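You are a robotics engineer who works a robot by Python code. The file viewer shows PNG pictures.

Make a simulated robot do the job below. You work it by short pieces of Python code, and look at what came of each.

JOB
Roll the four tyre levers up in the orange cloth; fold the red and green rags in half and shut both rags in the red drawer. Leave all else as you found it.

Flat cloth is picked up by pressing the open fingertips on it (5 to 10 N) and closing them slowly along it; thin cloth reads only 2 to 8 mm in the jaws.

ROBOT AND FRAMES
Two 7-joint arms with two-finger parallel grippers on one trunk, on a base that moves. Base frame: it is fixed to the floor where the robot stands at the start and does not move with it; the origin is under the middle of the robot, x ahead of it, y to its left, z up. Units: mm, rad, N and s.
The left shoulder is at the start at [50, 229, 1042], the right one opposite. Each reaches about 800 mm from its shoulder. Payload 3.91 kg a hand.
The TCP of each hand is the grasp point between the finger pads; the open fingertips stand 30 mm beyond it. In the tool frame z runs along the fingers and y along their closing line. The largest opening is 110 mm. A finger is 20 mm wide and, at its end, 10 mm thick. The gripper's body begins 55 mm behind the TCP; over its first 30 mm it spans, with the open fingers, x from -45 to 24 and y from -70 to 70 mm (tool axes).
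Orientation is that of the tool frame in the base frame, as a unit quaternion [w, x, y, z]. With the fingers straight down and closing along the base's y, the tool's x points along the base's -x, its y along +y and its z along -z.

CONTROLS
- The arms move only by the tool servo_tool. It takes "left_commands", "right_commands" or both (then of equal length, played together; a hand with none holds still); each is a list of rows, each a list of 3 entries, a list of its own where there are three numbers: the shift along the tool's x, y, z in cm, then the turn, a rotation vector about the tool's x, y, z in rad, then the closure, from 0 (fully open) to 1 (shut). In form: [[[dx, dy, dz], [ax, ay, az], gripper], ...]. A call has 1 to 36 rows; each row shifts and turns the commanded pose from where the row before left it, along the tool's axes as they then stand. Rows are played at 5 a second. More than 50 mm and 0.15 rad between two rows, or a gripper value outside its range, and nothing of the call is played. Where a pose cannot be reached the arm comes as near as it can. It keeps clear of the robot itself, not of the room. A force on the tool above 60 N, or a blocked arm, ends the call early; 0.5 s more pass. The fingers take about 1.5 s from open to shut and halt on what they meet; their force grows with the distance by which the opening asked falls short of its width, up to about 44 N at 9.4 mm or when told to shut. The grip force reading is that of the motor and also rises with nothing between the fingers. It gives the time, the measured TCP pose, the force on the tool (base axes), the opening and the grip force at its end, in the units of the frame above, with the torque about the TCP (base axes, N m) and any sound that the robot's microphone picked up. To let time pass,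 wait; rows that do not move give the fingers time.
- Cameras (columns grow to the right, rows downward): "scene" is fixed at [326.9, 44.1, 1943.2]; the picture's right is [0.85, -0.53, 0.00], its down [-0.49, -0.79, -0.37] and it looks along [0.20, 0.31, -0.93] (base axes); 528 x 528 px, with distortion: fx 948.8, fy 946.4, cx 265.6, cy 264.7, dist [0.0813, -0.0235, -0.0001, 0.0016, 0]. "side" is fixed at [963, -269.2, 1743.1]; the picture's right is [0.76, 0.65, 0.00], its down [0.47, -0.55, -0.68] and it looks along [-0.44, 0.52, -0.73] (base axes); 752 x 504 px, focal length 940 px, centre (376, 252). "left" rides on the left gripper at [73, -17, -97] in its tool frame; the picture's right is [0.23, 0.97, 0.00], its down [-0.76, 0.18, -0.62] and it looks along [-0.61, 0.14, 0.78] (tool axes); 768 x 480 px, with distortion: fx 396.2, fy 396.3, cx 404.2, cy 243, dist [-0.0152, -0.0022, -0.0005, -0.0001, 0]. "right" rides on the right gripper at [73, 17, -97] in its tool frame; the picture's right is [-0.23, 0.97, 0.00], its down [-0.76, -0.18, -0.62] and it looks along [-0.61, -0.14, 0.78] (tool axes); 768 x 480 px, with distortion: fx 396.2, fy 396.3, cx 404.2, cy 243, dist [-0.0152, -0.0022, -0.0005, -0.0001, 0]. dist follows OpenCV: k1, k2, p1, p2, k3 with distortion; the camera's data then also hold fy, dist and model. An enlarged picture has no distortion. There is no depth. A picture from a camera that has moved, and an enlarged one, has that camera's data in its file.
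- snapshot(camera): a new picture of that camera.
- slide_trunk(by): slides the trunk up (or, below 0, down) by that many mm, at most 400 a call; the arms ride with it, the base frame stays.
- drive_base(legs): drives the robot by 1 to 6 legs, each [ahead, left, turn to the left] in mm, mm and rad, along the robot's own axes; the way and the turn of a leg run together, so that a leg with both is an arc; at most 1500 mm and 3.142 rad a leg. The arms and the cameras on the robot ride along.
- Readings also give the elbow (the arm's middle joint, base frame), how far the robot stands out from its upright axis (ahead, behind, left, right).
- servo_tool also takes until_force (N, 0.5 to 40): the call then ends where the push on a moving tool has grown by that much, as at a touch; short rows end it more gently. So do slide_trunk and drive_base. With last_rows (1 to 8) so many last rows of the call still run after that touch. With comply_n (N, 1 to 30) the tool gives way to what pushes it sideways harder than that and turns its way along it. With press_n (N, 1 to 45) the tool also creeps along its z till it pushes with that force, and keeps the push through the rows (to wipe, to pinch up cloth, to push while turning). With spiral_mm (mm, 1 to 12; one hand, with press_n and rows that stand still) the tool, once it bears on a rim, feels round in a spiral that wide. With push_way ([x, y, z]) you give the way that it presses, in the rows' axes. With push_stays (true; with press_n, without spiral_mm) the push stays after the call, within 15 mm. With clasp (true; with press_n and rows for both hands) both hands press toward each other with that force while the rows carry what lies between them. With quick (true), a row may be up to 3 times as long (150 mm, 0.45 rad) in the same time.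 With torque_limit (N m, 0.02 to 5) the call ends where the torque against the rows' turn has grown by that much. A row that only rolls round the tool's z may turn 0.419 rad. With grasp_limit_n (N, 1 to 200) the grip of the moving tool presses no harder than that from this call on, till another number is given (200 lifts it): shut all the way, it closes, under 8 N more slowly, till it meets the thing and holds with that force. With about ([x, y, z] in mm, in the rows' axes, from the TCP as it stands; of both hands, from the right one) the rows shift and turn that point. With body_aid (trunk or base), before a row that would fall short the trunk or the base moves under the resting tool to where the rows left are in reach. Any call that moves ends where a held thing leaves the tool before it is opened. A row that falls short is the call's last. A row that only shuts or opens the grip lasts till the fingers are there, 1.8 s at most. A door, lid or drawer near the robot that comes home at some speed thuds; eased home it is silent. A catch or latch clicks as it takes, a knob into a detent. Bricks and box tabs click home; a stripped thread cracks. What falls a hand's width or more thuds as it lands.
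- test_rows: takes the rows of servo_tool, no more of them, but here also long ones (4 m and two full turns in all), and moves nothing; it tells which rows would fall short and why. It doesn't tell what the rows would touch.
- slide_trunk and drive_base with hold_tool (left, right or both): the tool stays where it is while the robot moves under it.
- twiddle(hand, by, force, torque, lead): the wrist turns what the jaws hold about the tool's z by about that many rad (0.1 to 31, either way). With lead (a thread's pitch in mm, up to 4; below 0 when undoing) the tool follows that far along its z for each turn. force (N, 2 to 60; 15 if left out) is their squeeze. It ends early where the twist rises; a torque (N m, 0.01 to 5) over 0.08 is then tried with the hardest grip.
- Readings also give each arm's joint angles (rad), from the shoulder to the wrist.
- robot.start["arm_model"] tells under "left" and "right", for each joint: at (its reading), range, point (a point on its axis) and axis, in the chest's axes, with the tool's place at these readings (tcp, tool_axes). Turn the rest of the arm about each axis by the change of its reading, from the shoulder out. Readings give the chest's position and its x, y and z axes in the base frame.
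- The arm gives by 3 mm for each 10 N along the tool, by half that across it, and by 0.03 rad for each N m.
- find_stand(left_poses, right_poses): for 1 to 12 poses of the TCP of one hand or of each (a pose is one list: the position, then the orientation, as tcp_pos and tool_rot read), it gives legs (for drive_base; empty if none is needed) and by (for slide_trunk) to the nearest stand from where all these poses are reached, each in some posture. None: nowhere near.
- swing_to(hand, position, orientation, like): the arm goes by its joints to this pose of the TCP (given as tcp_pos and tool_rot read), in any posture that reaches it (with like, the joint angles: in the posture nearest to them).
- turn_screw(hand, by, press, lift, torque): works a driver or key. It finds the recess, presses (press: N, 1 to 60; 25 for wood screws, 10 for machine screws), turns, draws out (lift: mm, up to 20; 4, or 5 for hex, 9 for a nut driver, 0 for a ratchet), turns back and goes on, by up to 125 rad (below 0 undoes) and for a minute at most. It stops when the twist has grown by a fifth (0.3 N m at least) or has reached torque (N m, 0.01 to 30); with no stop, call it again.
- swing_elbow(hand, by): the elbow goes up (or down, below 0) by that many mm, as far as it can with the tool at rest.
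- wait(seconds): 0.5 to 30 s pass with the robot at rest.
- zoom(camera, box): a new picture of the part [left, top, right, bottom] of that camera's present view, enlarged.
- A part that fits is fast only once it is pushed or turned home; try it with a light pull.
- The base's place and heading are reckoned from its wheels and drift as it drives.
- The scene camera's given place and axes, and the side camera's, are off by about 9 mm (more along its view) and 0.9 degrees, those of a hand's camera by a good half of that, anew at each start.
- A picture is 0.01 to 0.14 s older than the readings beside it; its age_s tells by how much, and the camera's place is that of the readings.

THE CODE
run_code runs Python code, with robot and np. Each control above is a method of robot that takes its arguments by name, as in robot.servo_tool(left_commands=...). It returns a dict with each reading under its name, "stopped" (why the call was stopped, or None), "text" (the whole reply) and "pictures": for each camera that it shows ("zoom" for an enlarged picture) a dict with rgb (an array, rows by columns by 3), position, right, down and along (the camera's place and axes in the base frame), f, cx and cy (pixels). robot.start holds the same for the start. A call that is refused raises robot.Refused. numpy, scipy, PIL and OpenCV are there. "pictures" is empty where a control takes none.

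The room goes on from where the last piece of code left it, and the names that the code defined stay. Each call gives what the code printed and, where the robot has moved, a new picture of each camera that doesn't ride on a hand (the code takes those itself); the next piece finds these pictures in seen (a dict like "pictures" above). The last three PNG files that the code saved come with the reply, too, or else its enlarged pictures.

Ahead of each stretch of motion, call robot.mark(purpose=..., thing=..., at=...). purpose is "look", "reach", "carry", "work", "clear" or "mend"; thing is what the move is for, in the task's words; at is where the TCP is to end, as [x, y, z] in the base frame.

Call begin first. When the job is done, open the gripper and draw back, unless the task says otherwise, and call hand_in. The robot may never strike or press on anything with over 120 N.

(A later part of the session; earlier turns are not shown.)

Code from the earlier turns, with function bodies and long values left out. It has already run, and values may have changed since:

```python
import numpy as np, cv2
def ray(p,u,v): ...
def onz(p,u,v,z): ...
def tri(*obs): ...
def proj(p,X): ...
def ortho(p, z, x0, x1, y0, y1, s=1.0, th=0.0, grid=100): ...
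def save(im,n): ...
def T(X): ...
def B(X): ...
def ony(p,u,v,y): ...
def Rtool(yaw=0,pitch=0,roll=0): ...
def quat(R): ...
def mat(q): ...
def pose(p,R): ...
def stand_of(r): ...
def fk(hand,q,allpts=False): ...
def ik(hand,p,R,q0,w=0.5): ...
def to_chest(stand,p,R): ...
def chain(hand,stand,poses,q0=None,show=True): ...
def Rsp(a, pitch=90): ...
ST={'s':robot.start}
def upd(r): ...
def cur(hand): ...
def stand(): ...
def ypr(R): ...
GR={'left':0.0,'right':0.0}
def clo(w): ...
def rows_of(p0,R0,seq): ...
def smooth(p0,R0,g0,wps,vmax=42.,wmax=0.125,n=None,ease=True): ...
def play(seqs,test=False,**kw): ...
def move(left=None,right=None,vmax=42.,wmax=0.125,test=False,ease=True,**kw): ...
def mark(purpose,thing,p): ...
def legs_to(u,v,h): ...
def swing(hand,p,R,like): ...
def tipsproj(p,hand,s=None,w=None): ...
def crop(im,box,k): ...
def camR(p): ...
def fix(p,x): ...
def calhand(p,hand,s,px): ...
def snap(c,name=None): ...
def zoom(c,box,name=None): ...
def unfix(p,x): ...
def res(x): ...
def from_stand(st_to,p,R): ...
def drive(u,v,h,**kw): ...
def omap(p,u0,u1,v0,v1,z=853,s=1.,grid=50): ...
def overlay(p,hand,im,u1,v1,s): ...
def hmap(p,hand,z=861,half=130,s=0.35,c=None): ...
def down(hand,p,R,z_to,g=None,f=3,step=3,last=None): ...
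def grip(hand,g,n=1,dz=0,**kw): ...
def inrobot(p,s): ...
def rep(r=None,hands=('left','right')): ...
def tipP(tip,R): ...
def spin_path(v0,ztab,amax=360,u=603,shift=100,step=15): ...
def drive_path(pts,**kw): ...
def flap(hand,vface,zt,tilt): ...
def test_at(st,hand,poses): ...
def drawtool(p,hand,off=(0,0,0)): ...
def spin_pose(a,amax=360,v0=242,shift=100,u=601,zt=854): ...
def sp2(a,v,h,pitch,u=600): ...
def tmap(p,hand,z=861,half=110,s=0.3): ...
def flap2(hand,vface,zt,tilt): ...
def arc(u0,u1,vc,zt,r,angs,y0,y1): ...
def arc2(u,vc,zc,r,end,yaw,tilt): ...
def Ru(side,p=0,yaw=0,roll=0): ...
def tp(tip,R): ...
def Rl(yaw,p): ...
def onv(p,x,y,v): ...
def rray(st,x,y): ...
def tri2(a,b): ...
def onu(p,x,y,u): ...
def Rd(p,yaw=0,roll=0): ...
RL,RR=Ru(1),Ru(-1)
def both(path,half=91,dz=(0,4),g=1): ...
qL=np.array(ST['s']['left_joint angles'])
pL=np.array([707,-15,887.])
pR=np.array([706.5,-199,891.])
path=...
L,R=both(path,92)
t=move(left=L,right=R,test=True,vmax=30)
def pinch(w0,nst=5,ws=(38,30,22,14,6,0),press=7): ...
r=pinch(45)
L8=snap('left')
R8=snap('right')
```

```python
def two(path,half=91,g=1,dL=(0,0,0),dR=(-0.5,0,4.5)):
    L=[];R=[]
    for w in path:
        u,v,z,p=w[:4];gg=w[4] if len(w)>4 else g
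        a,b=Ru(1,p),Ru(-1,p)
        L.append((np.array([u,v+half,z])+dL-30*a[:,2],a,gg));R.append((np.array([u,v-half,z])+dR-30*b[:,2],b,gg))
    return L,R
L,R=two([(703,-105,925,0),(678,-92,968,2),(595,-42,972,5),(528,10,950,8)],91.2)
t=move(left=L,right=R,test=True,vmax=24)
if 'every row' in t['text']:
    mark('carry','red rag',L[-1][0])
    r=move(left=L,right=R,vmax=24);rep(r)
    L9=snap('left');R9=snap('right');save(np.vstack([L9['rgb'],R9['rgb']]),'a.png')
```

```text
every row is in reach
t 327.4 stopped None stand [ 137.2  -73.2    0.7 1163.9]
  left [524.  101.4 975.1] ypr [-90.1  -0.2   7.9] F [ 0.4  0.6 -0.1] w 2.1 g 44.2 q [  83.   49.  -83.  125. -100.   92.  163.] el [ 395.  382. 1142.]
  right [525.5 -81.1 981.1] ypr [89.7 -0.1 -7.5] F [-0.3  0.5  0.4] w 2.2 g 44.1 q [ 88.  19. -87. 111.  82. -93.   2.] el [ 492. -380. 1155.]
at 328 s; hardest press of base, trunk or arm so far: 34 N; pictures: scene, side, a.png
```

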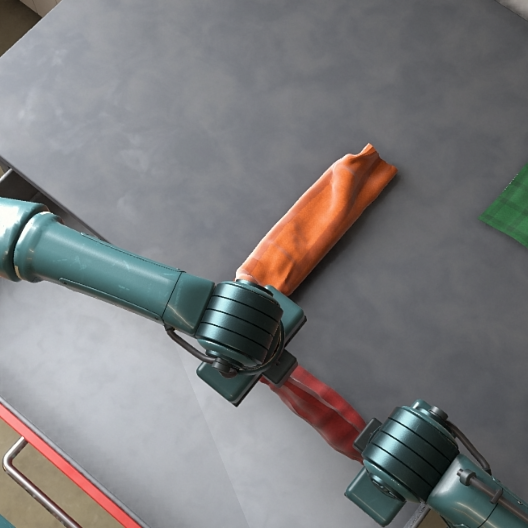

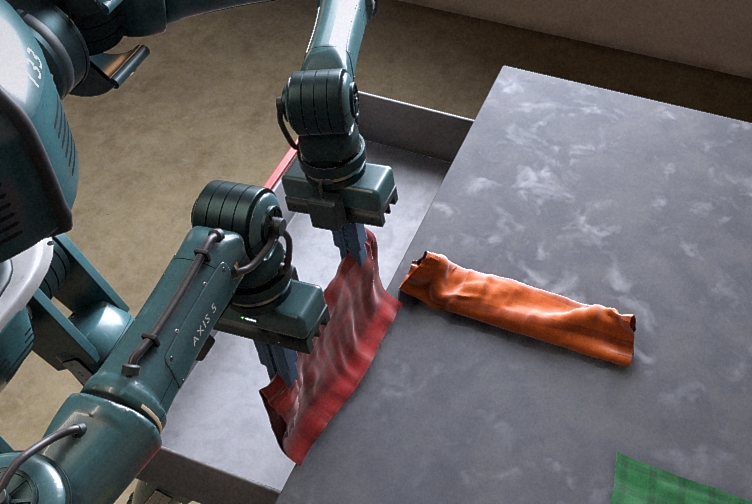

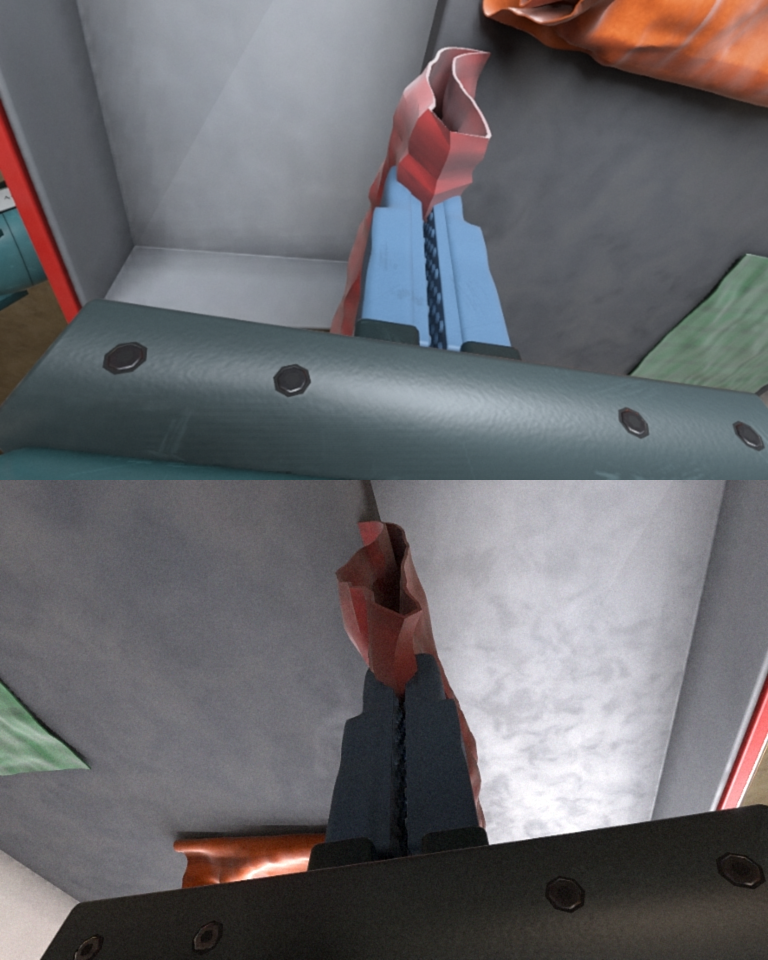

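```python
Za=zoom('side',[190,220,560,480]);Zb=zoom('scene',[240,330,400,490]);Zl=zoom('left',[340,20,580,170]);Zr=zoom('right',[280,20,520,170])
save(Za['rgb'],'a.png');save(Zb['rgb'],'b.png');save(np.vstack([Zl['rgb'],Zr['rgb']]),'c.png')
```

```text
at 328 s; hardest press of base, trunk or arm so far: 34 N; pictures: a.png, b.png, c.png
```

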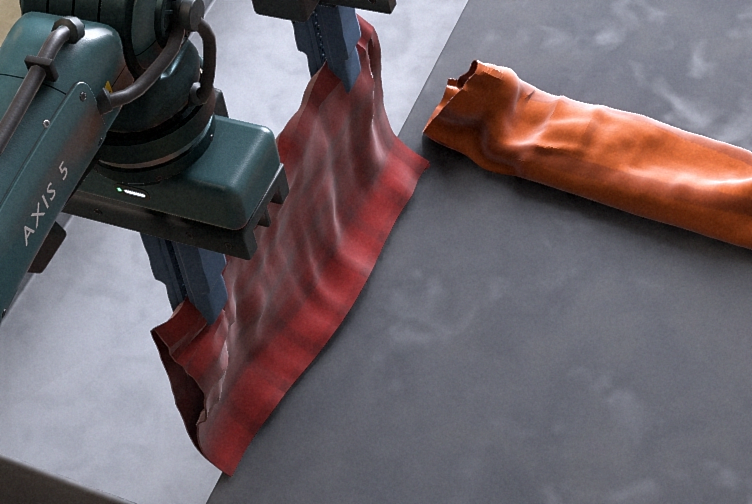

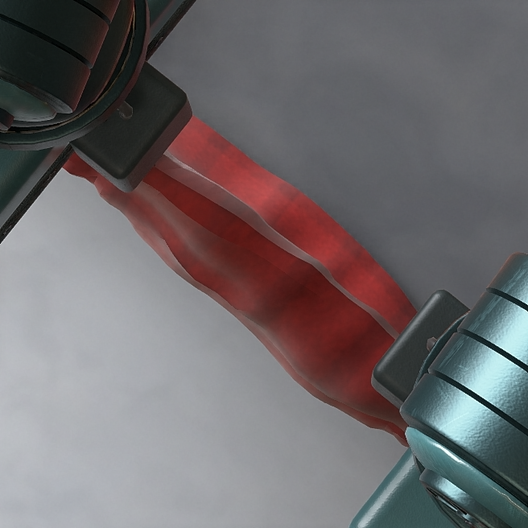

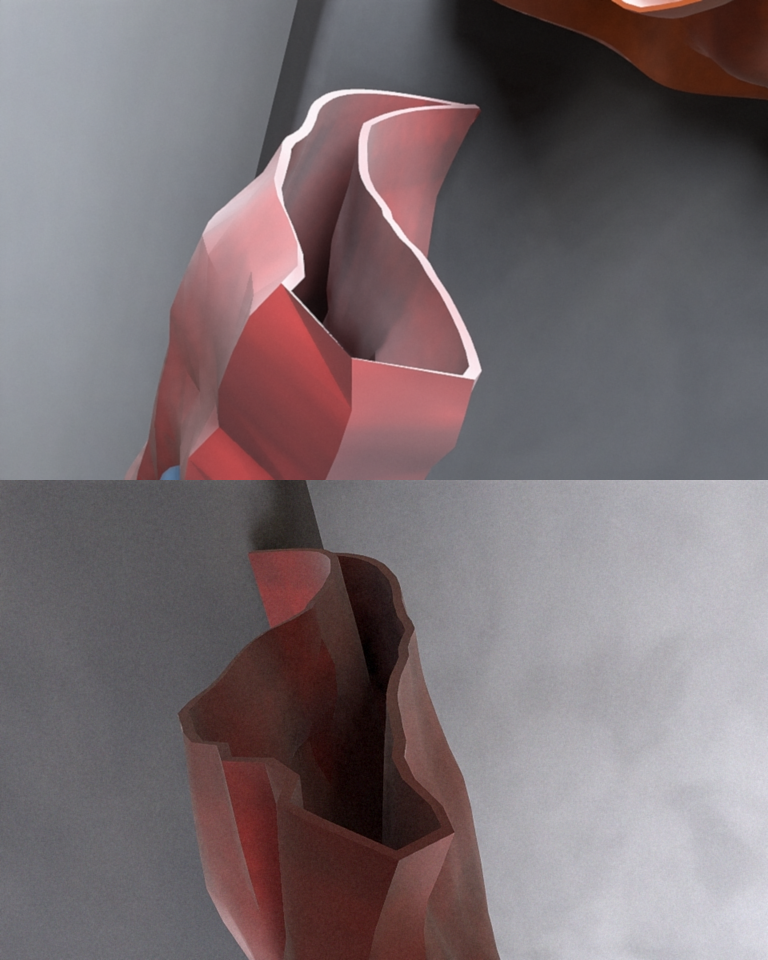

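```python
print(T(onz(Za,430,163,854)).round(),T(onz(Za,230,475,854)).round())
path=[(503,14,946,10),(508,16,900,15),(530,16,856,18),(528,16,840,18),(503,16,827,14),(468,16,802,8),(436,16,770,3),(416,16,746,0),(409,16,737,0)]
L,R=two(path,91.2)
t=move(left=L,right=R,test=True,vmax=17)
if 'every row' in t['text']:
    mark('carry','red rag',L[-1][0])
    r=move(left=L,right=R,vmax=17);rep(r)
    L9=snap('left');R9=snap('right');save(np.vstack([L9['rgb'],R9['rgb']]),'a.png')
```

```text
[583. 132. 854.] [ 562. -115.  854.]
every row is in reach
t 332.1 stopped None stand [ 137.2  -73.1    0.7 1163.5]
  left [409.9 107.1 767.4] ypr [-89.7   0.2   0.1] F [0.4 0.7 0.6] w 2.1 g 44.1 q [  58.   51. -102.  127. -129.   74.  173.] el [ 355.  389. 1050.]
  right [408.7 -74.7 771.5] ypr [89.9 -0.   0. ] F [0.2 0.3 0.5] w 2.1 g 43.7 q [  66.   15. -108.  112.   58.  -78.   15.] el [ 466. -361. 1033.]
at 332 s; hardest press of base, trunk or arm so far: 34 N; pictures: scene, side, a.png
```

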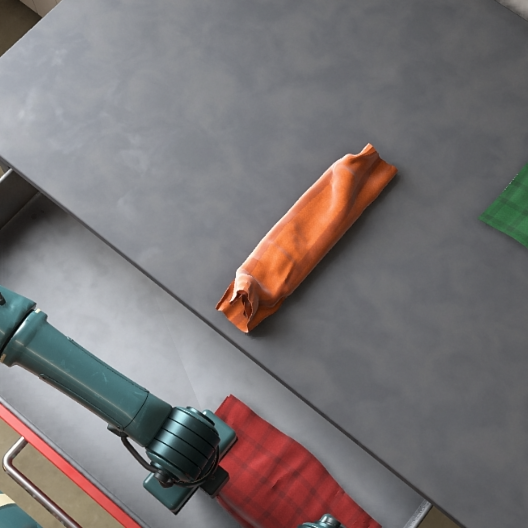

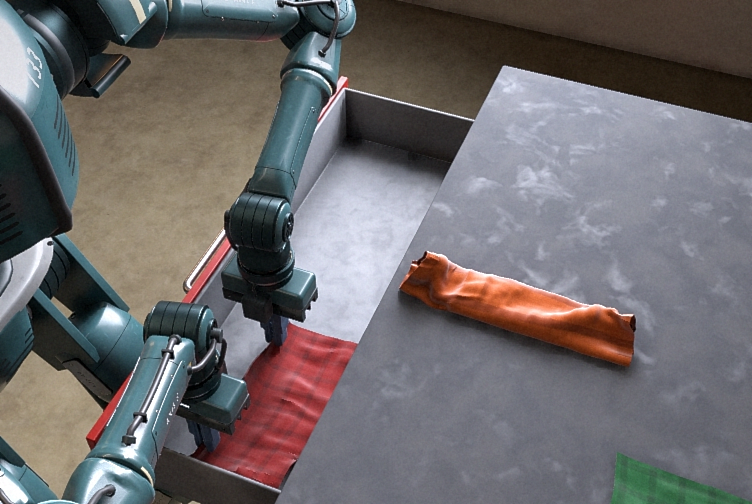

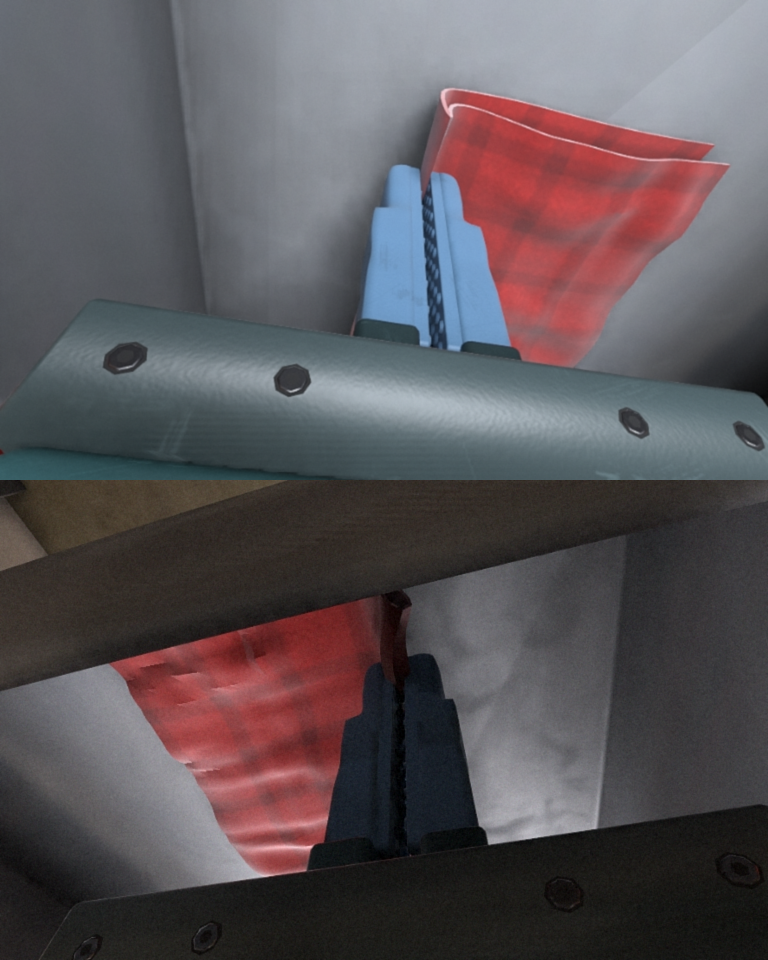

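```python
S0=snap('scene');Zb=zoom('scene',[200,370,300,470])
X,e=tri((L9,713,145),(S0,231,395));print(T(X).round(),e)
L,R=two([(406,16,736,0,clo(14)),(404,16,736,0,clo(34)),(403,16,737,0,clo(56))],91.2)
mark('clear','red rag',L[-1][0])
r=play({'left':L,'right':R});rep(r)
L10=snap('left');R10=snap('right');save(np.vstack([L10['rgb'],R10['rgb']]),'a.png')
```

```text
[525. 143. 713.] [1.3, 1.3]
t 333.1 stopped None stand [ 137.1  -73.3    0.7 1163.1]
  left [402.2 106.1 766.9] ypr [-90.2   0.2   0.1] F [ 0.9  0.8 -0.1] w 56.0 g 0.0 q [  57.   51. -101.  128. -131.   75.  173.] el [ 351.  390. 1045.]
  right [402.6 -75.  771.3] ypr [89.9  0.1 -0.1] F [0.1 0.3 0.4] w 56.3 g 0.1 q [  65.   15. -108.  113.   58.  -79.   16.] el [ 466. -361. 1031.]
at 333 s; hardest press of base, trunk or arm so far: 34 N; pictures: scene, side, a.png
```

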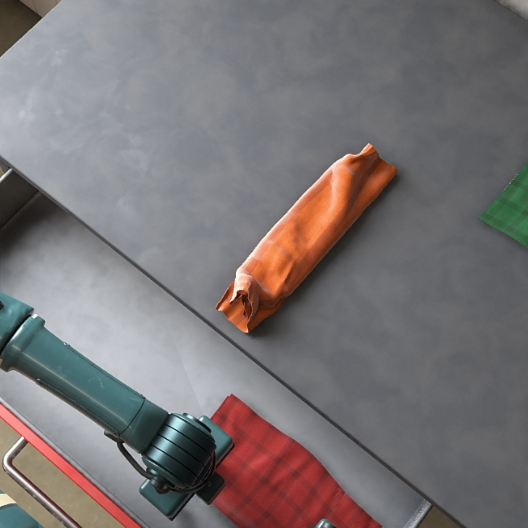

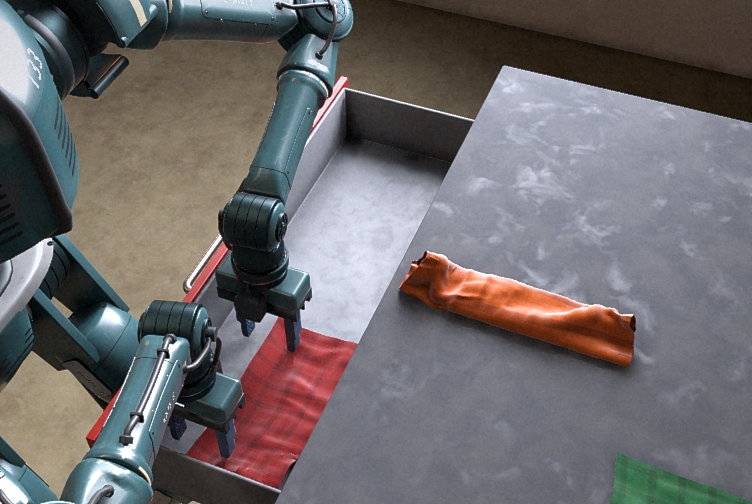

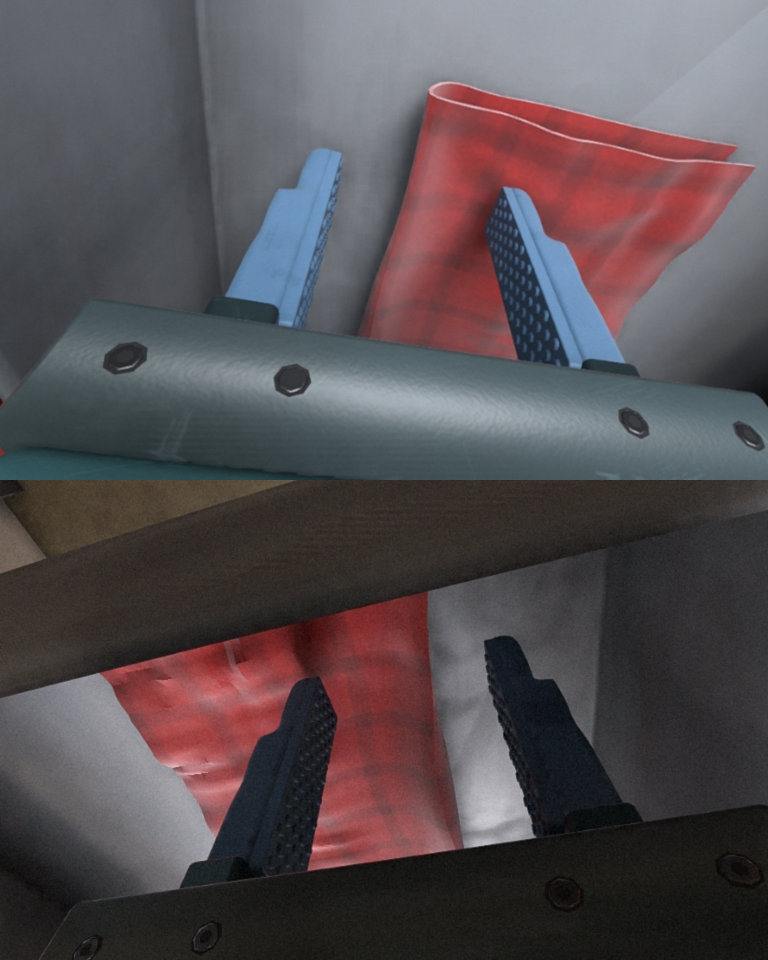

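```python
path=[(415,14,805,0,clo(56)),(478,0,892,8,clo(40)),(660,-60,925,24,clo(10)),(840,-97,895,38,clo(0)),(896,-99,866,40,clo(0))]
L,R=two(path,91.2,dR=(2,0,4.5))
t=move(left=L,right=R,test=True,vmax=40)
if 'every row' in t['text']:
    mark('reach','green rag',L[-1][0])
    r=move(left=L,right=R,vmax=40);rep(r)
    L11=snap('left');R11=snap('right');save(np.vstack([L11['rgb'],R11['rgb']]),'a.png')
    save(np.hstack([omap(L11,800,1160,-190,110,853,0.5,20),omap(R11,800,1160,-300,0,857,0.5,20)]),'b.png')
```

```text
every row is in reach
t 337.3 stopped None stand [ 137.1  -73.4    0.7 1163.4]
  left [877.9  -7.1 886.8] ypr [-89.9  -0.1  39.8] F [ 0.4  0.5 -0.3] w 0.0 g 34.8 q [  76.  -10.  -81.   14. -126.   44.  124.] el [ 478.   90. 1093.]
  right [ 879.3 -189.6  894.3] ypr [ 90.3   0.3 -40.1] F [-0.3  0.   0.7] w 0.0 g 30.1 q [ 78.   9. -92.  38.  59. -46. -46.] el [ 495. -324. 1101.]
at 337 s; hardest press of base, trunk or arm so far: 34 N; pictures: scene, side, a.png, b.png
```

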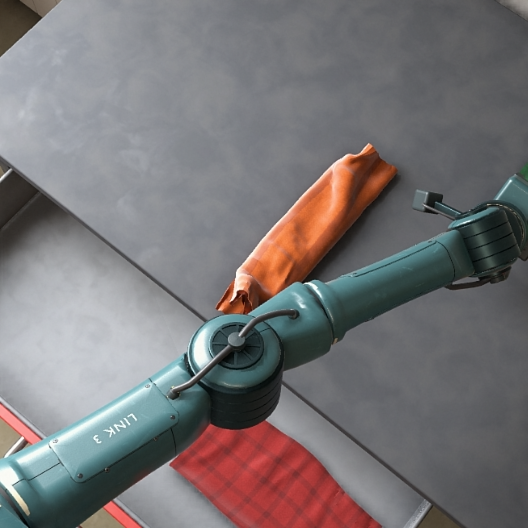

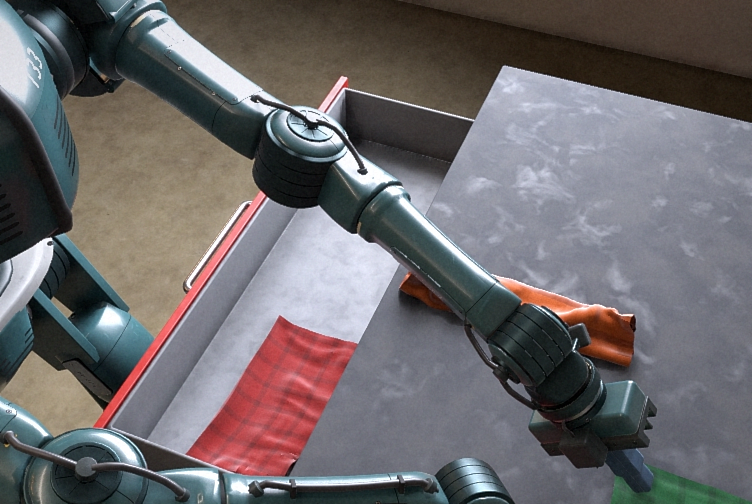

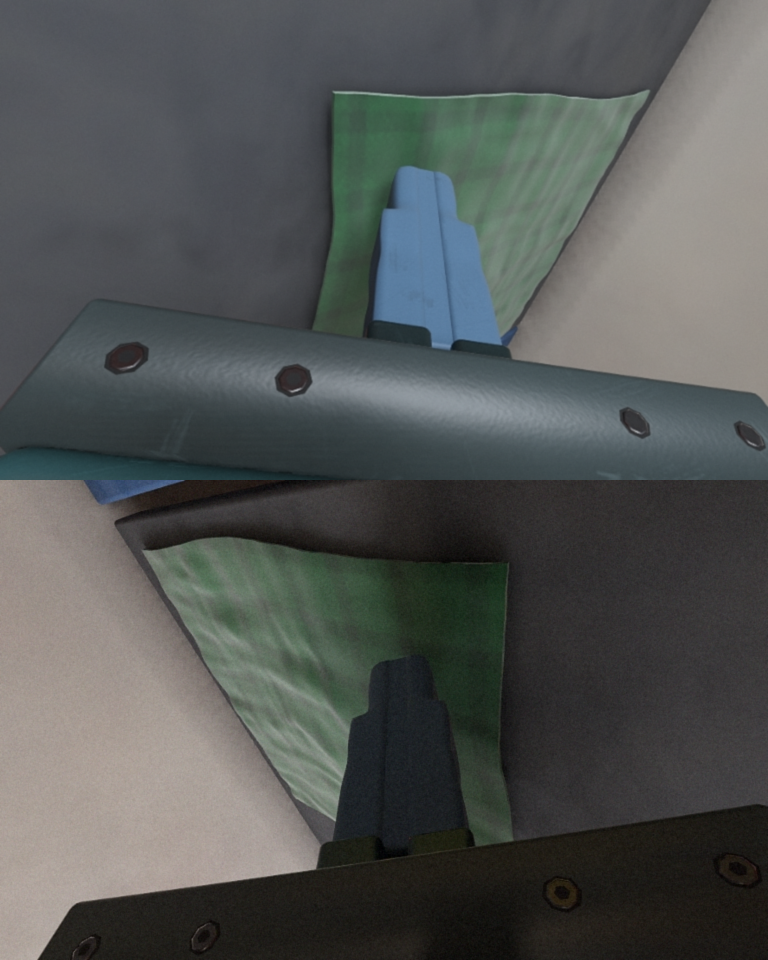

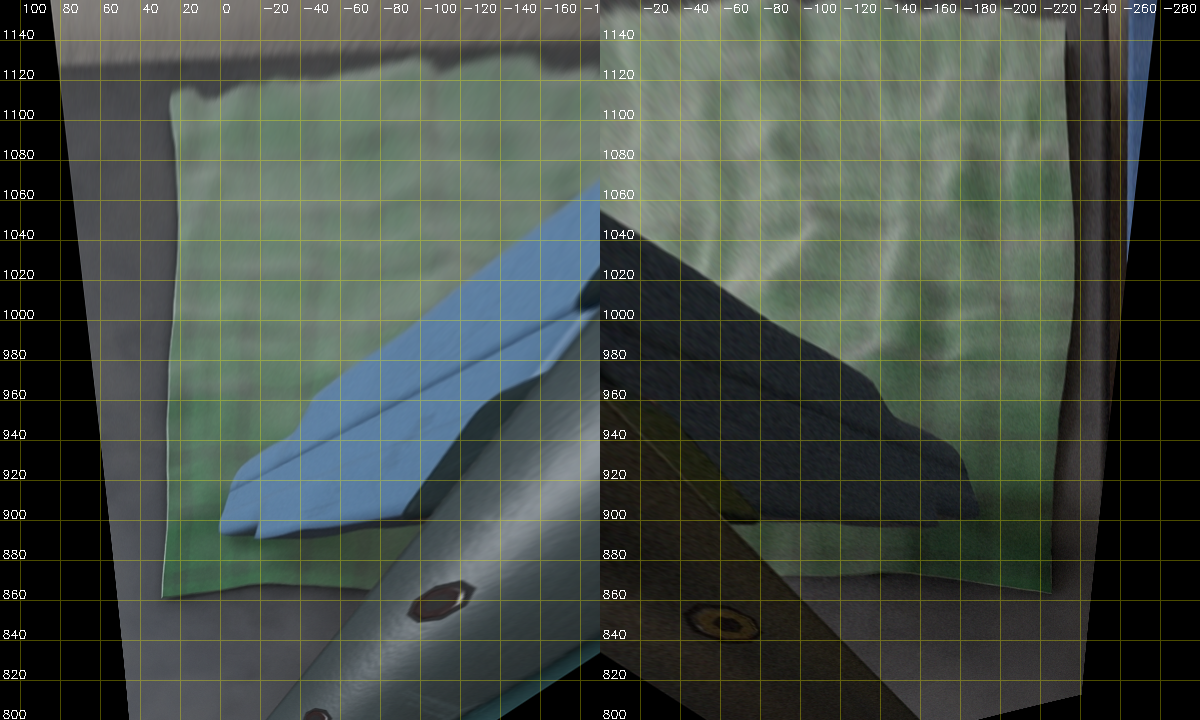

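```python
sq={}
for h,side,dz in (('left',1,3),('right',-1,4)):
    p,R=cur(h);tip=p+30*R[:,2];pr=np.radians(40);c=tip-10*np.array([np.cos(pr),0,np.sin(pr)])
    s=[]
    def at(c,pp):
        Rn=Ru(side,pp);a=np.radians(pp);return (c+10*np.array([np.cos(a),0,np.sin(a)])-30*Rn[:,2],Rn,1)
    c1=c+[-3,0,-dz]
    s+=[at(c+(c1-c)*a,40) for a in (.5,1)]+[at(c1+[-0.6*k,0,0],40) for k in (1,2,3)]
    st=np.array([5,11,17,22,24,24,24,24,24,24,23,20,17,12,7.]);d=np.cumsum(st)
    s+=[at(c1+[-2-x,0,0],40-34*x/d[-1]) for x in d];sq[h]=s
print(d[-1])
t=play(sq,test=True)
if 'every row' in t['text']:
    mark('work','green rag',sq['left'][-1][0])
    r=play(sq,press_n=4.5);rep(r)
    L12=snap('left');R12=snap('right');save(np.vstack([L12['rgb'],R12['rgb']]),'a.png')
    save(omap(snap('scene'),520,920,-280,120,853,0.5,20),'b.png')
```

```text
278.0
every row is in reach
t 341.8 stopped None stand [ 136.1  -73.2    0.7 1163.6]
  left [628.8  -7.6 882.6] ypr [-90.2   0.2   6.6] F [ 3.   0.9 10.5] w 0.0 g 34.0 q [  70.   21.  -80.   89. -114.   89.  154.] el [ 462.  256. 1068.]
  right [ 629.6 -188.2  886.2] ypr [89.7 -0.1 -6.3] F [ 2.1 -0.1  9.8] w 0.0 g 29.7 q [ 77.  32. -89.  95.  73. -83. -26.] el [ 459. -446. 1103.]
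at 342 s; hardest press of base, trunk or arm so far: 34 N; pictures: scene, side, a.png, b.png
```

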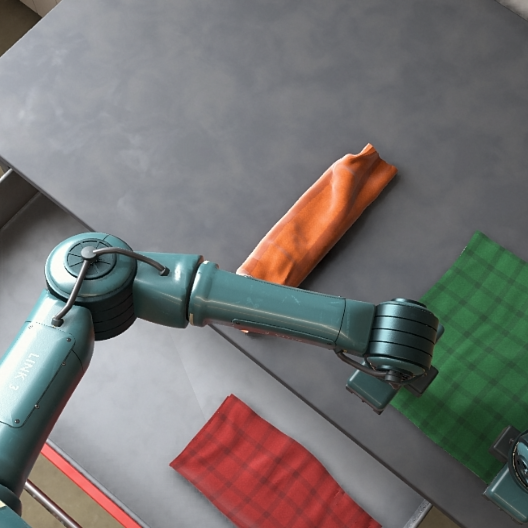

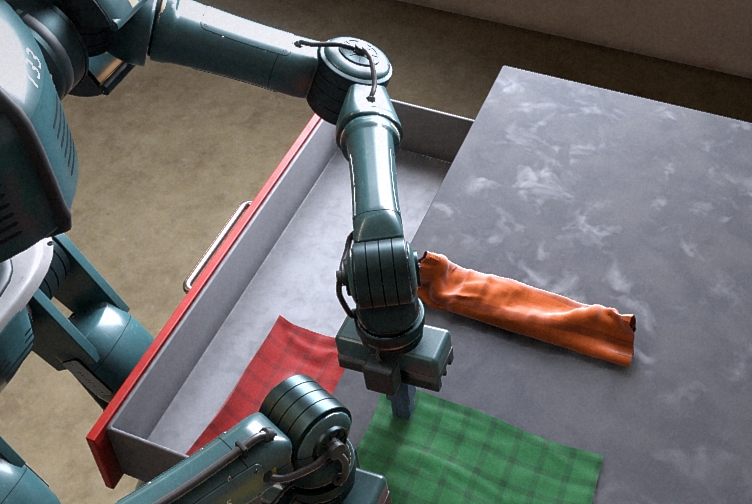

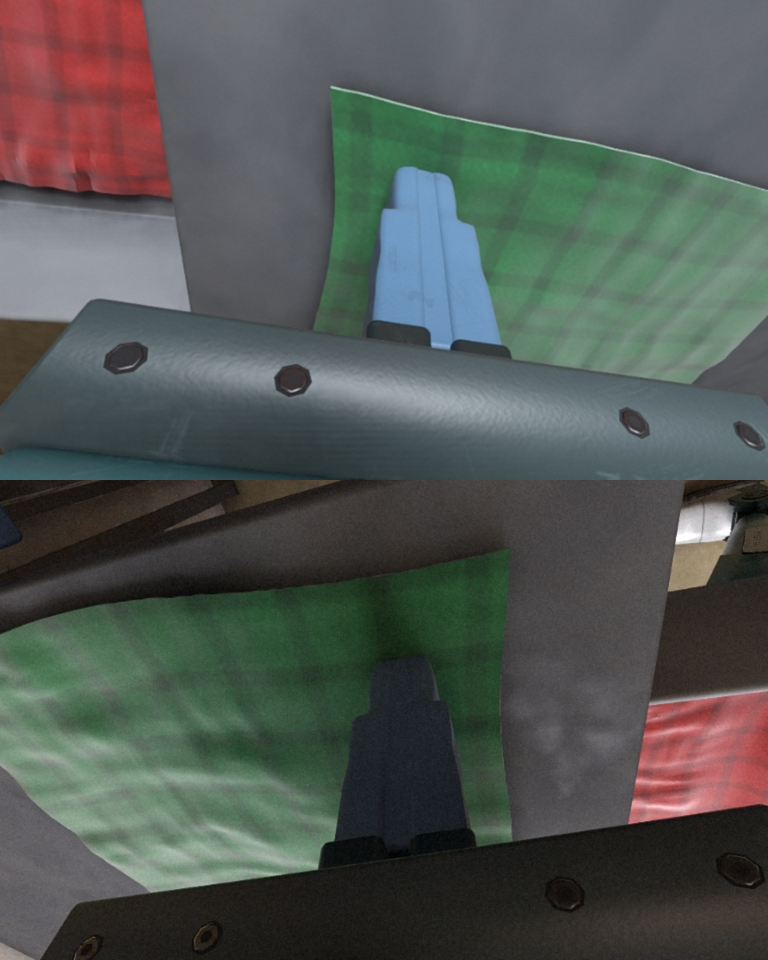

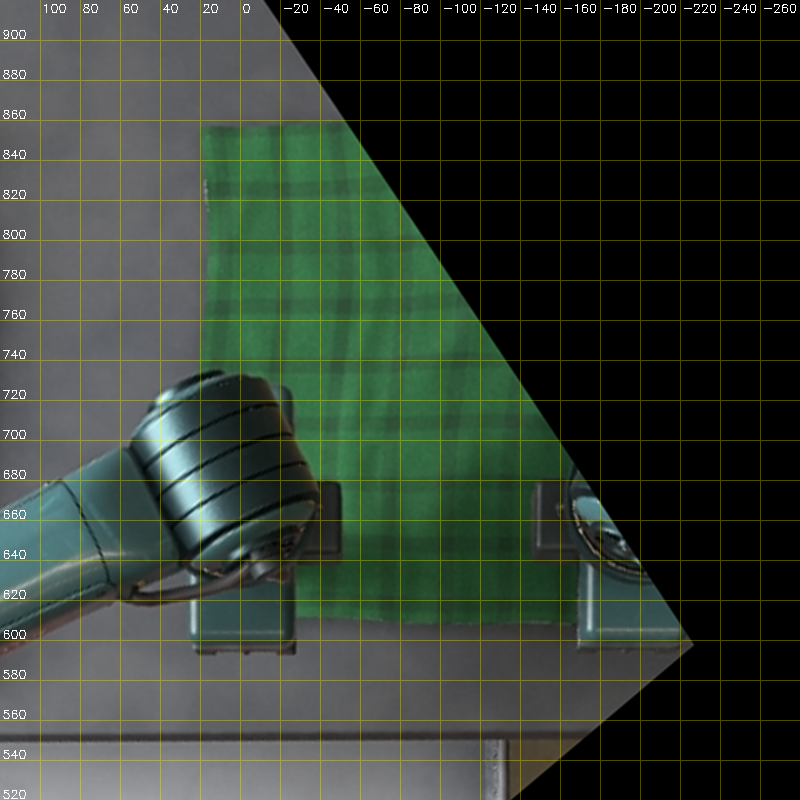

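```python
Zq=zoom('left',[0,0,330,330*480/768]);save(Zq['rgb'],'c.png')
pl,Rl_=cur('left');pr_,Rr_=cur('right')
pL=np.array([730,-14,887.5]);pR=np.array([733,-197,892.])
LWg=[(pl+[2,0,16],Rl_,clo(0)),([685,-11,908],Ru(1,2),clo(35)),(pL+[-3,0,8],RL,clo(45)),(pL,RL,clo(45))]
RWg=[(pr_+[2,0,16],Rr_,clo(0)),([687,-193,912],Ru(-1,2),clo(35)),(pR+[-3,0,8],RR,clo(45)),(pR,RR,clo(45))]
t=move(left=LWg,right=RWg,test=True,vmax=20)
if 'every row' in t['text']:
    mark('reach','green rag',pL)
    r=move(left=LWg,right=RWg,vmax=20);rep(r)
    L13=snap('left');R13=snap('right')
    save(np.hstack([tmap(L13,'left',853,150,0.45),tmap(R13,'right',857,150,0.45)]),'a.png')
```

```text
every row is in reach
t 344.7 stopped None stand [ 136.5  -73.3    0.7 1163.8]
  left [728.6 -13.4 882. ] ypr [-89.9  -0.   -0.6] F [-0.3  0.9  5.3] w 45.1 g 0.1 q [  76.    3.  -78.   44. -107.   88.  129.] el [ 485.  158. 1092.]
  right [ 732.  -196.9  887.4] ypr [90.3  0.1  0.1] F [0.2 0.2 3.8] w 43.1 g 0.5 q [ 79.  17. -85.  56.  80. -85. -51.] el [ 489. -370. 1106.]
at 345 s; hardest press of base, trunk or arm so far: 34 N; pictures: scene, side, c.png, a.png
```

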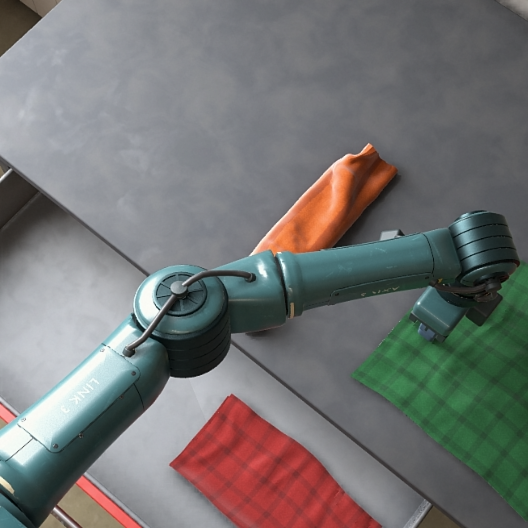

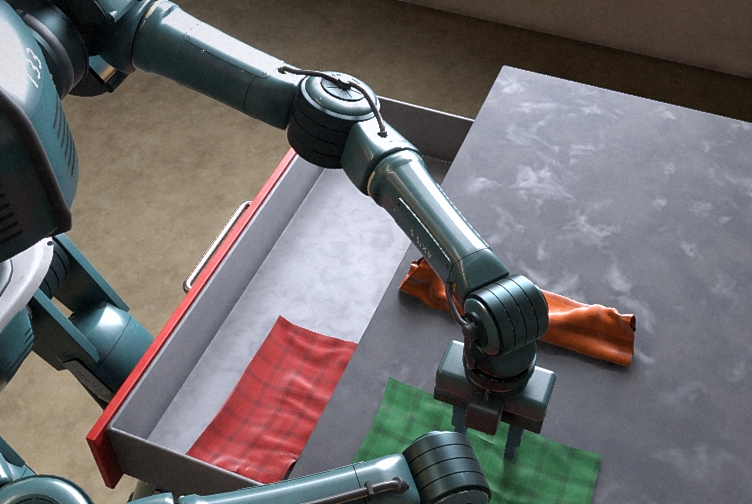

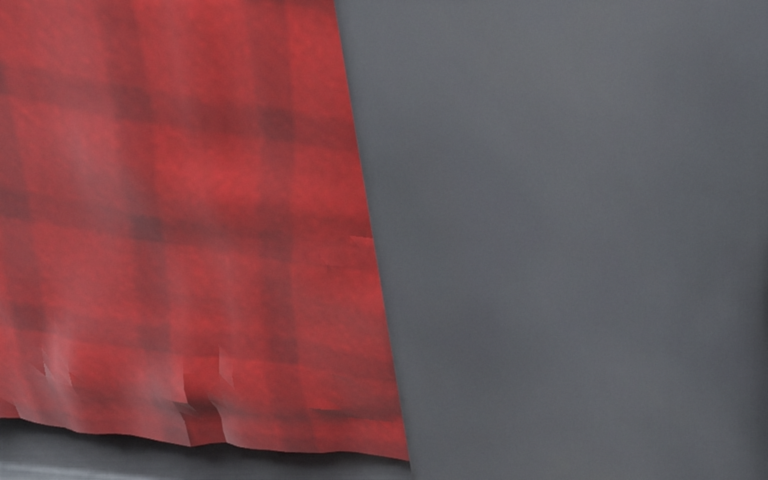

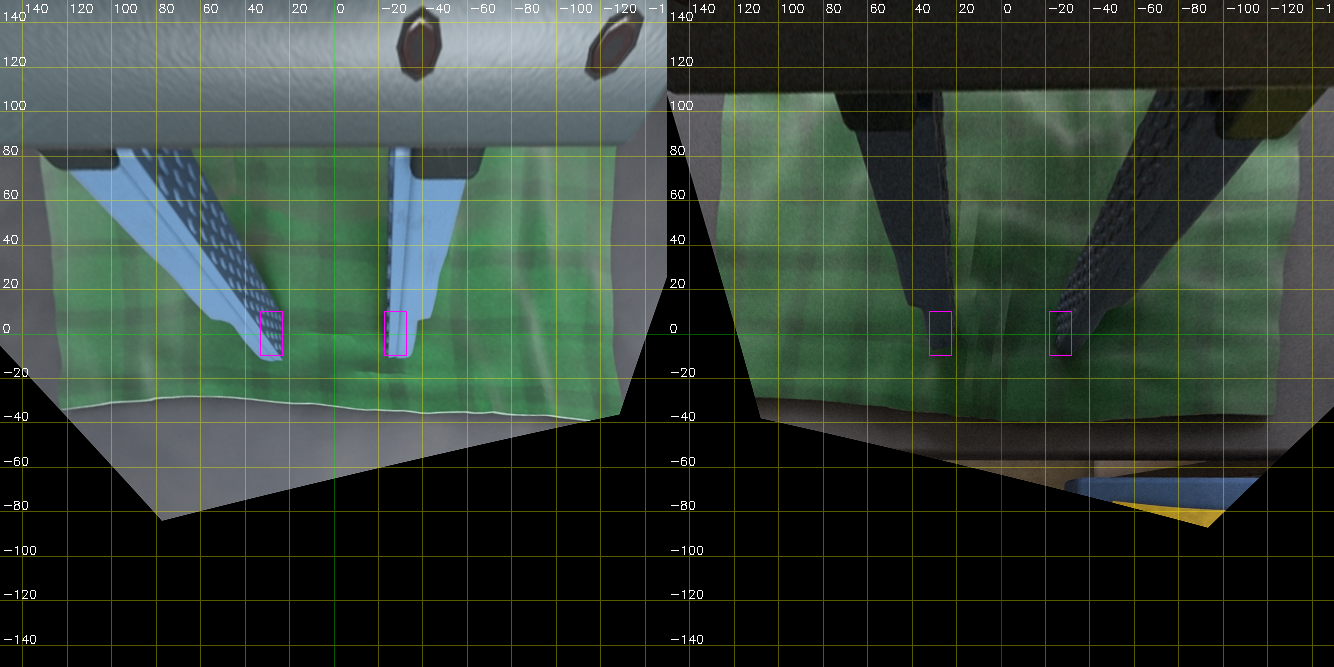

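```python
sq={}
for h in ('left','right'):
    p,R=cur(h);s=[(p,R,GR[h])]*2
    for i,w in enumerate((38,31,24,17,10,3,0,0)): s.append((p+[0,-0.3*(1 if i%2==0 else 0),0],R,clo(w)))
    s.append((p,R,1));sq[h]=s
mark('work','green rag',cur('left')[0])
r=play(sq,press_n=7);rep(r)
L14=snap('left');R14=snap('right');save(np.vstack([L14['rgb'],R14['rgb']]),'a.png')
```

```text
t 367.0 stopped None stand [ 136.   -73.2    0.7 1163.8]
  left [728.6 -13.8 881.9] ypr [-89.9  -0.2  -0.5] F [1.4 0.2 7.7] w 2.1 g 44.1 q [  76.    3.  -78.   43. -107.   88.  129.] el [ 486.  158. 1092.]
  right [ 732.  -196.8  887.3] ypr [90.3 -0.3  0.2] F [-0.5  0.6  6.8] w 2.2 g 44.0 q [ 78.  17. -85.  55.  80. -86. -51.] el [ 489. -368. 1105.]
at 367 s; hardest press of base, trunk or arm so far: 34 N; pictures: scene, side, a.png
```

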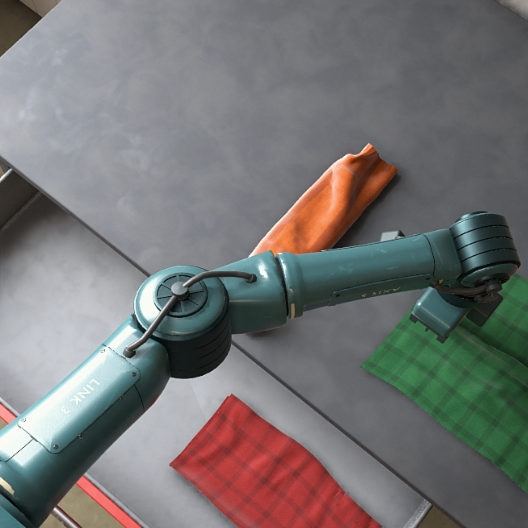

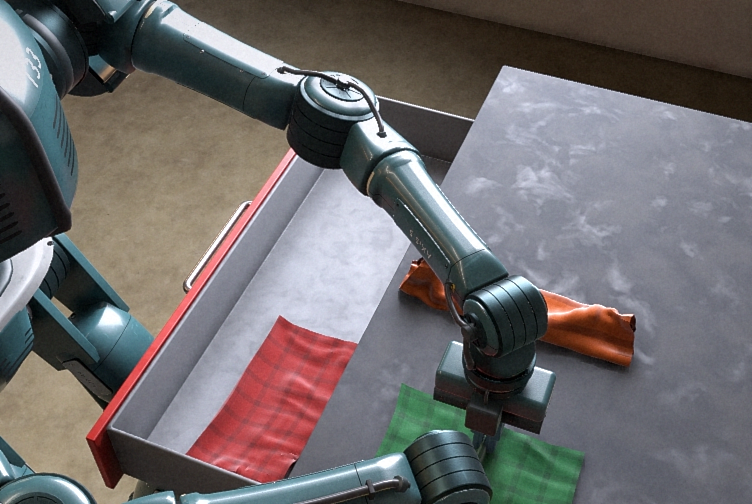

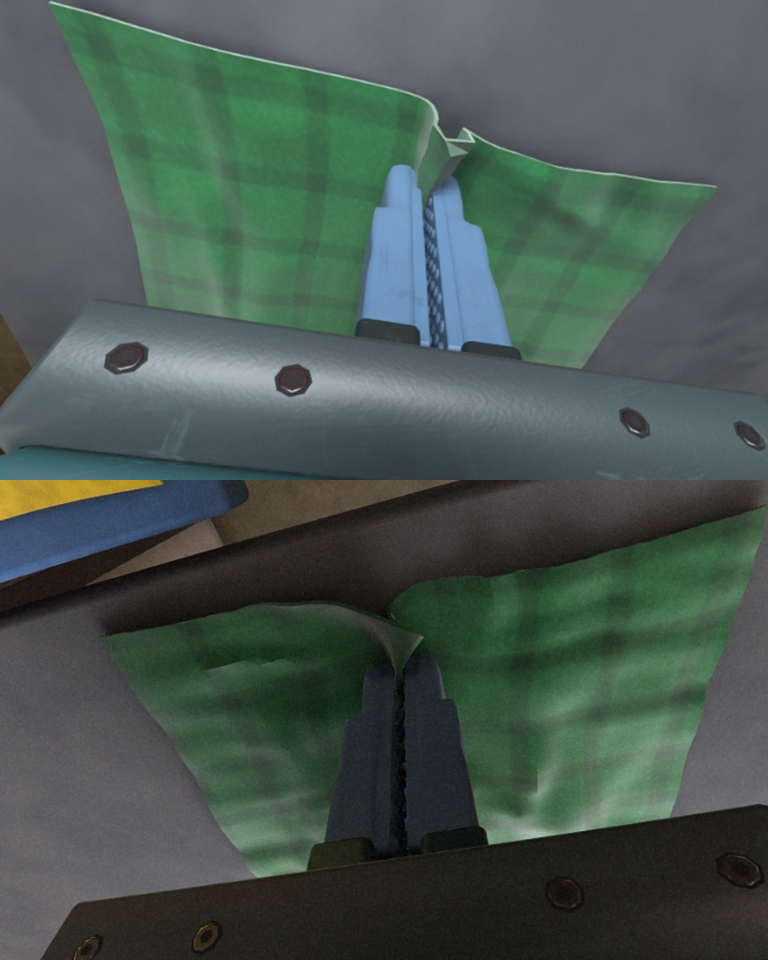

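```python
def test2(st,L,R,v=45):
    L=[(*from_stand(st,p,Q),g) for p,Q,g in L];R=[(*from_stand(st,p,Q),g) for p,Q,g in R]
    cm={'left_commands':rows_of(*cur('left'),L),'right_commands':rows_of(*cur('right'),R)}
    return robot.test_rows(**cm)['text']
vc=296
lay=[(503,vc-25,946,10),(508,vc-4,900,15),(530,vc,853,18),(528,vc,835,18),(503,vc,822,14),(468,vc,797,8),(436,vc,765,3),(416,vc,742,0),(407,vc,733,0)]
for stv in [(45,60,0.7,1163.8),(60,90,0.7,1163.8),(45,110,0.7,1163.8)]:
    du,dv=stv[0]-136.5,stv[1]+73.2
    L,R=two([(700+du,-100+dv,960,0),(590+du,-20+dv,960,8)]+lay,91.2)
    L2_=[(np.array(t_)-30*Ru(1,p)[:,2],Ru(1,p),1) for t_,p in [([400,vc+91,850],0),([330,vc+100,855],8),([285,vc+105,840],14),([290,vc+105,800],20),([400,vc+90,800],32),([548,vc+80,800],45),([480,vc+80,850],45)]]
    R2_=[(np.array(t_)-30*Ru(-1,p)[:,2],Ru(-1,p),1) for t_,p in [([403,vc-91,850],0),([420,vc-150,900],0)]+[([430,vc-220,920],0)]*5]
    print(stv,test2(stv,L+L2_,R+R2_))
    q=chain('left',stv,[(str(i),w[0],w[1]) for i,w in enumerate(L+L2_)],np.array(ST['s']['left_joint angles']),show=False)
    print(np.degrees(np.array(q))[:,3].round(),np.degrees(np.array(q))[:,6].round())
    q=chain('right',stv,[(str(i),w[0],w[1]) for i,w in enumerate(R+R2_)],np.array(ST['s']['right_joint angles']),show=False)
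    print(np.degrees(np.array(q))[:,1].round(),np.degrees(np.array(q))[:,3].round())
```

```text
(45, 60, 0.7, 1163.8) left hand would fall short: row 14 (row 14: joint 4 at its end (1 is at the shoulder); short by 21.0 mm and 0.035 rad; another posture of the arm reaches the last pose; with body_aid the robot looks for a place from which the rows are in reach)
[ 63. 109. 111. 112. 107. 106. 108. 109. 108. 107. 108. 121. 139. 143. 143. 133. 112. 130.] [139. 157. 135. 133. 133. 134. 134. 134. 134. 134. 135. 135. 141. 143. 162. 166. 158. 159.]
[ 23.  23.  -6.  -9. -11. -11. -11. -11. -11. -11. -11.  -9.   2.  14.  14.  14.  14.  14.] [ 70. 102.  76.  73.  67.  66.  68.  69.  69.  68.  69.  81.  92. 103. 103. 103. 103. 103.]
(60, 90, 0.7, 1163.8) left hand would fall short: row 14, 15, 16, 17, 18 (row 14: joint 4 at its end (1 is at the shoulder); short by 49.0 mm and 0.105 rad; another posture of the arm reaches the last pose; with body_aid the robot looks for a place from which the rows are in reach)
[ 63. 109. 115. 117. 112. 111. 113. 113. 113. 112. 112. 126. 143. 143. 143. 137. 116. 134.] [139. 157. 141. 140. 139. 140. 140. 140. 140. 140. 141. 142. 148. 155. 171. 158. 134. 127.]
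[23. 23.  0. -3. -5. -5. -5. -5. -5. -5. -5. -4.  7. 20. 20. 20. 20. 20.] [ 70. 102.  86.  84.  78.  77.  79.  80.  79.  78.  79.  90. 100. 110. 110. 110. 110. 110.]
(45, 110, 0.7, 1163.8) left hand would fall short: row 14, 15, 16, 17, 18 (row 14: joint 4 at its end (1 is at the shoulder); short by 42.0 mm and 0.087 rad; another posture of the arm reaches the last pose; with body_aid the robot looks for a place from which the rows are in reach)
[ 63. 109. 112. 114. 109. 108. 110. 111. 111. 110. 110. 123. 143. 143. 143. 136. 113. 132.] [139. 157. 143. 141. 141. 141. 141. 142. 142. 142. 143. 145. 153. 118.  80. 119. 150. 145.]
[23. 23.  4.  0. -1. -2. -1. -1. -1. -2. -2.  0. 11. 23. 23. 23. 23. 23.] [ 70. 102.  86.  85.  79.  78.  80.  81.  81.  80.  80.  91. 101. 109. 109. 109. 109. 109.]
at 367 s; hardest press of base, trunk or arm so far: 34 N; pictures: scene, side
```

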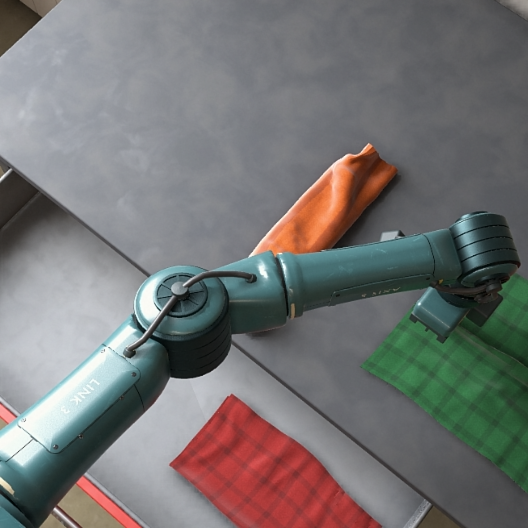

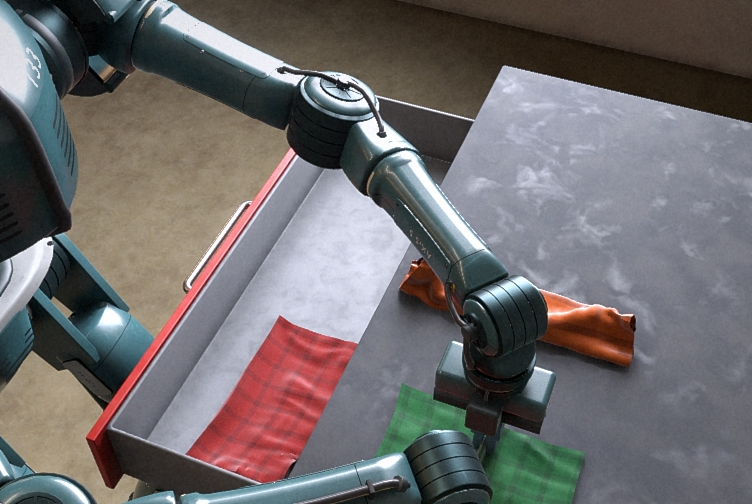

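```python
L,R=two([(724,-104,920,0),(690,-92,960,2),(630,-62,962,6),(575,-35,968,8)],91.3,dL=(-0.5,0,2),dR=(1.5,0,6.5))
t=move(left=L,right=R,test=True,vmax=24)
if 'every row' in t['text']:
    mark('carry','green rag',L[-1][0])
    r=move(left=L,right=R,vmax=24);rep(r)
    L15=snap('left');R15=snap('right');save(np.vstack([L15['rgb'],R15['rgb']]),'a.png')
```

```text
every row is in reach
t 370.2 stopped None stand [ 137.4  -73.4    0.7 1162.7]
  left [570.5  57.1 995.7] ypr [-90.1  -0.1   7.7] F [ 0.8  0.2 -0.4] w 2.1 g 44.0 q [  78.   36.  -72.  112. -103.  101.  161.] el [ 437.  328. 1115.]
  right [ 572.5 -127.2 1000.8] ypr [89.9  0.2 -7.9] F [-0.6  0.3  0.8] w 2.2 g 43.5 q [ 86.  27. -81. 107.  81. -97. -10.] el [ 478. -418. 1146.]
at 371 s; hardest press of base, trunk or arm so far: 34 N; pictures: scene, side, a.png
```

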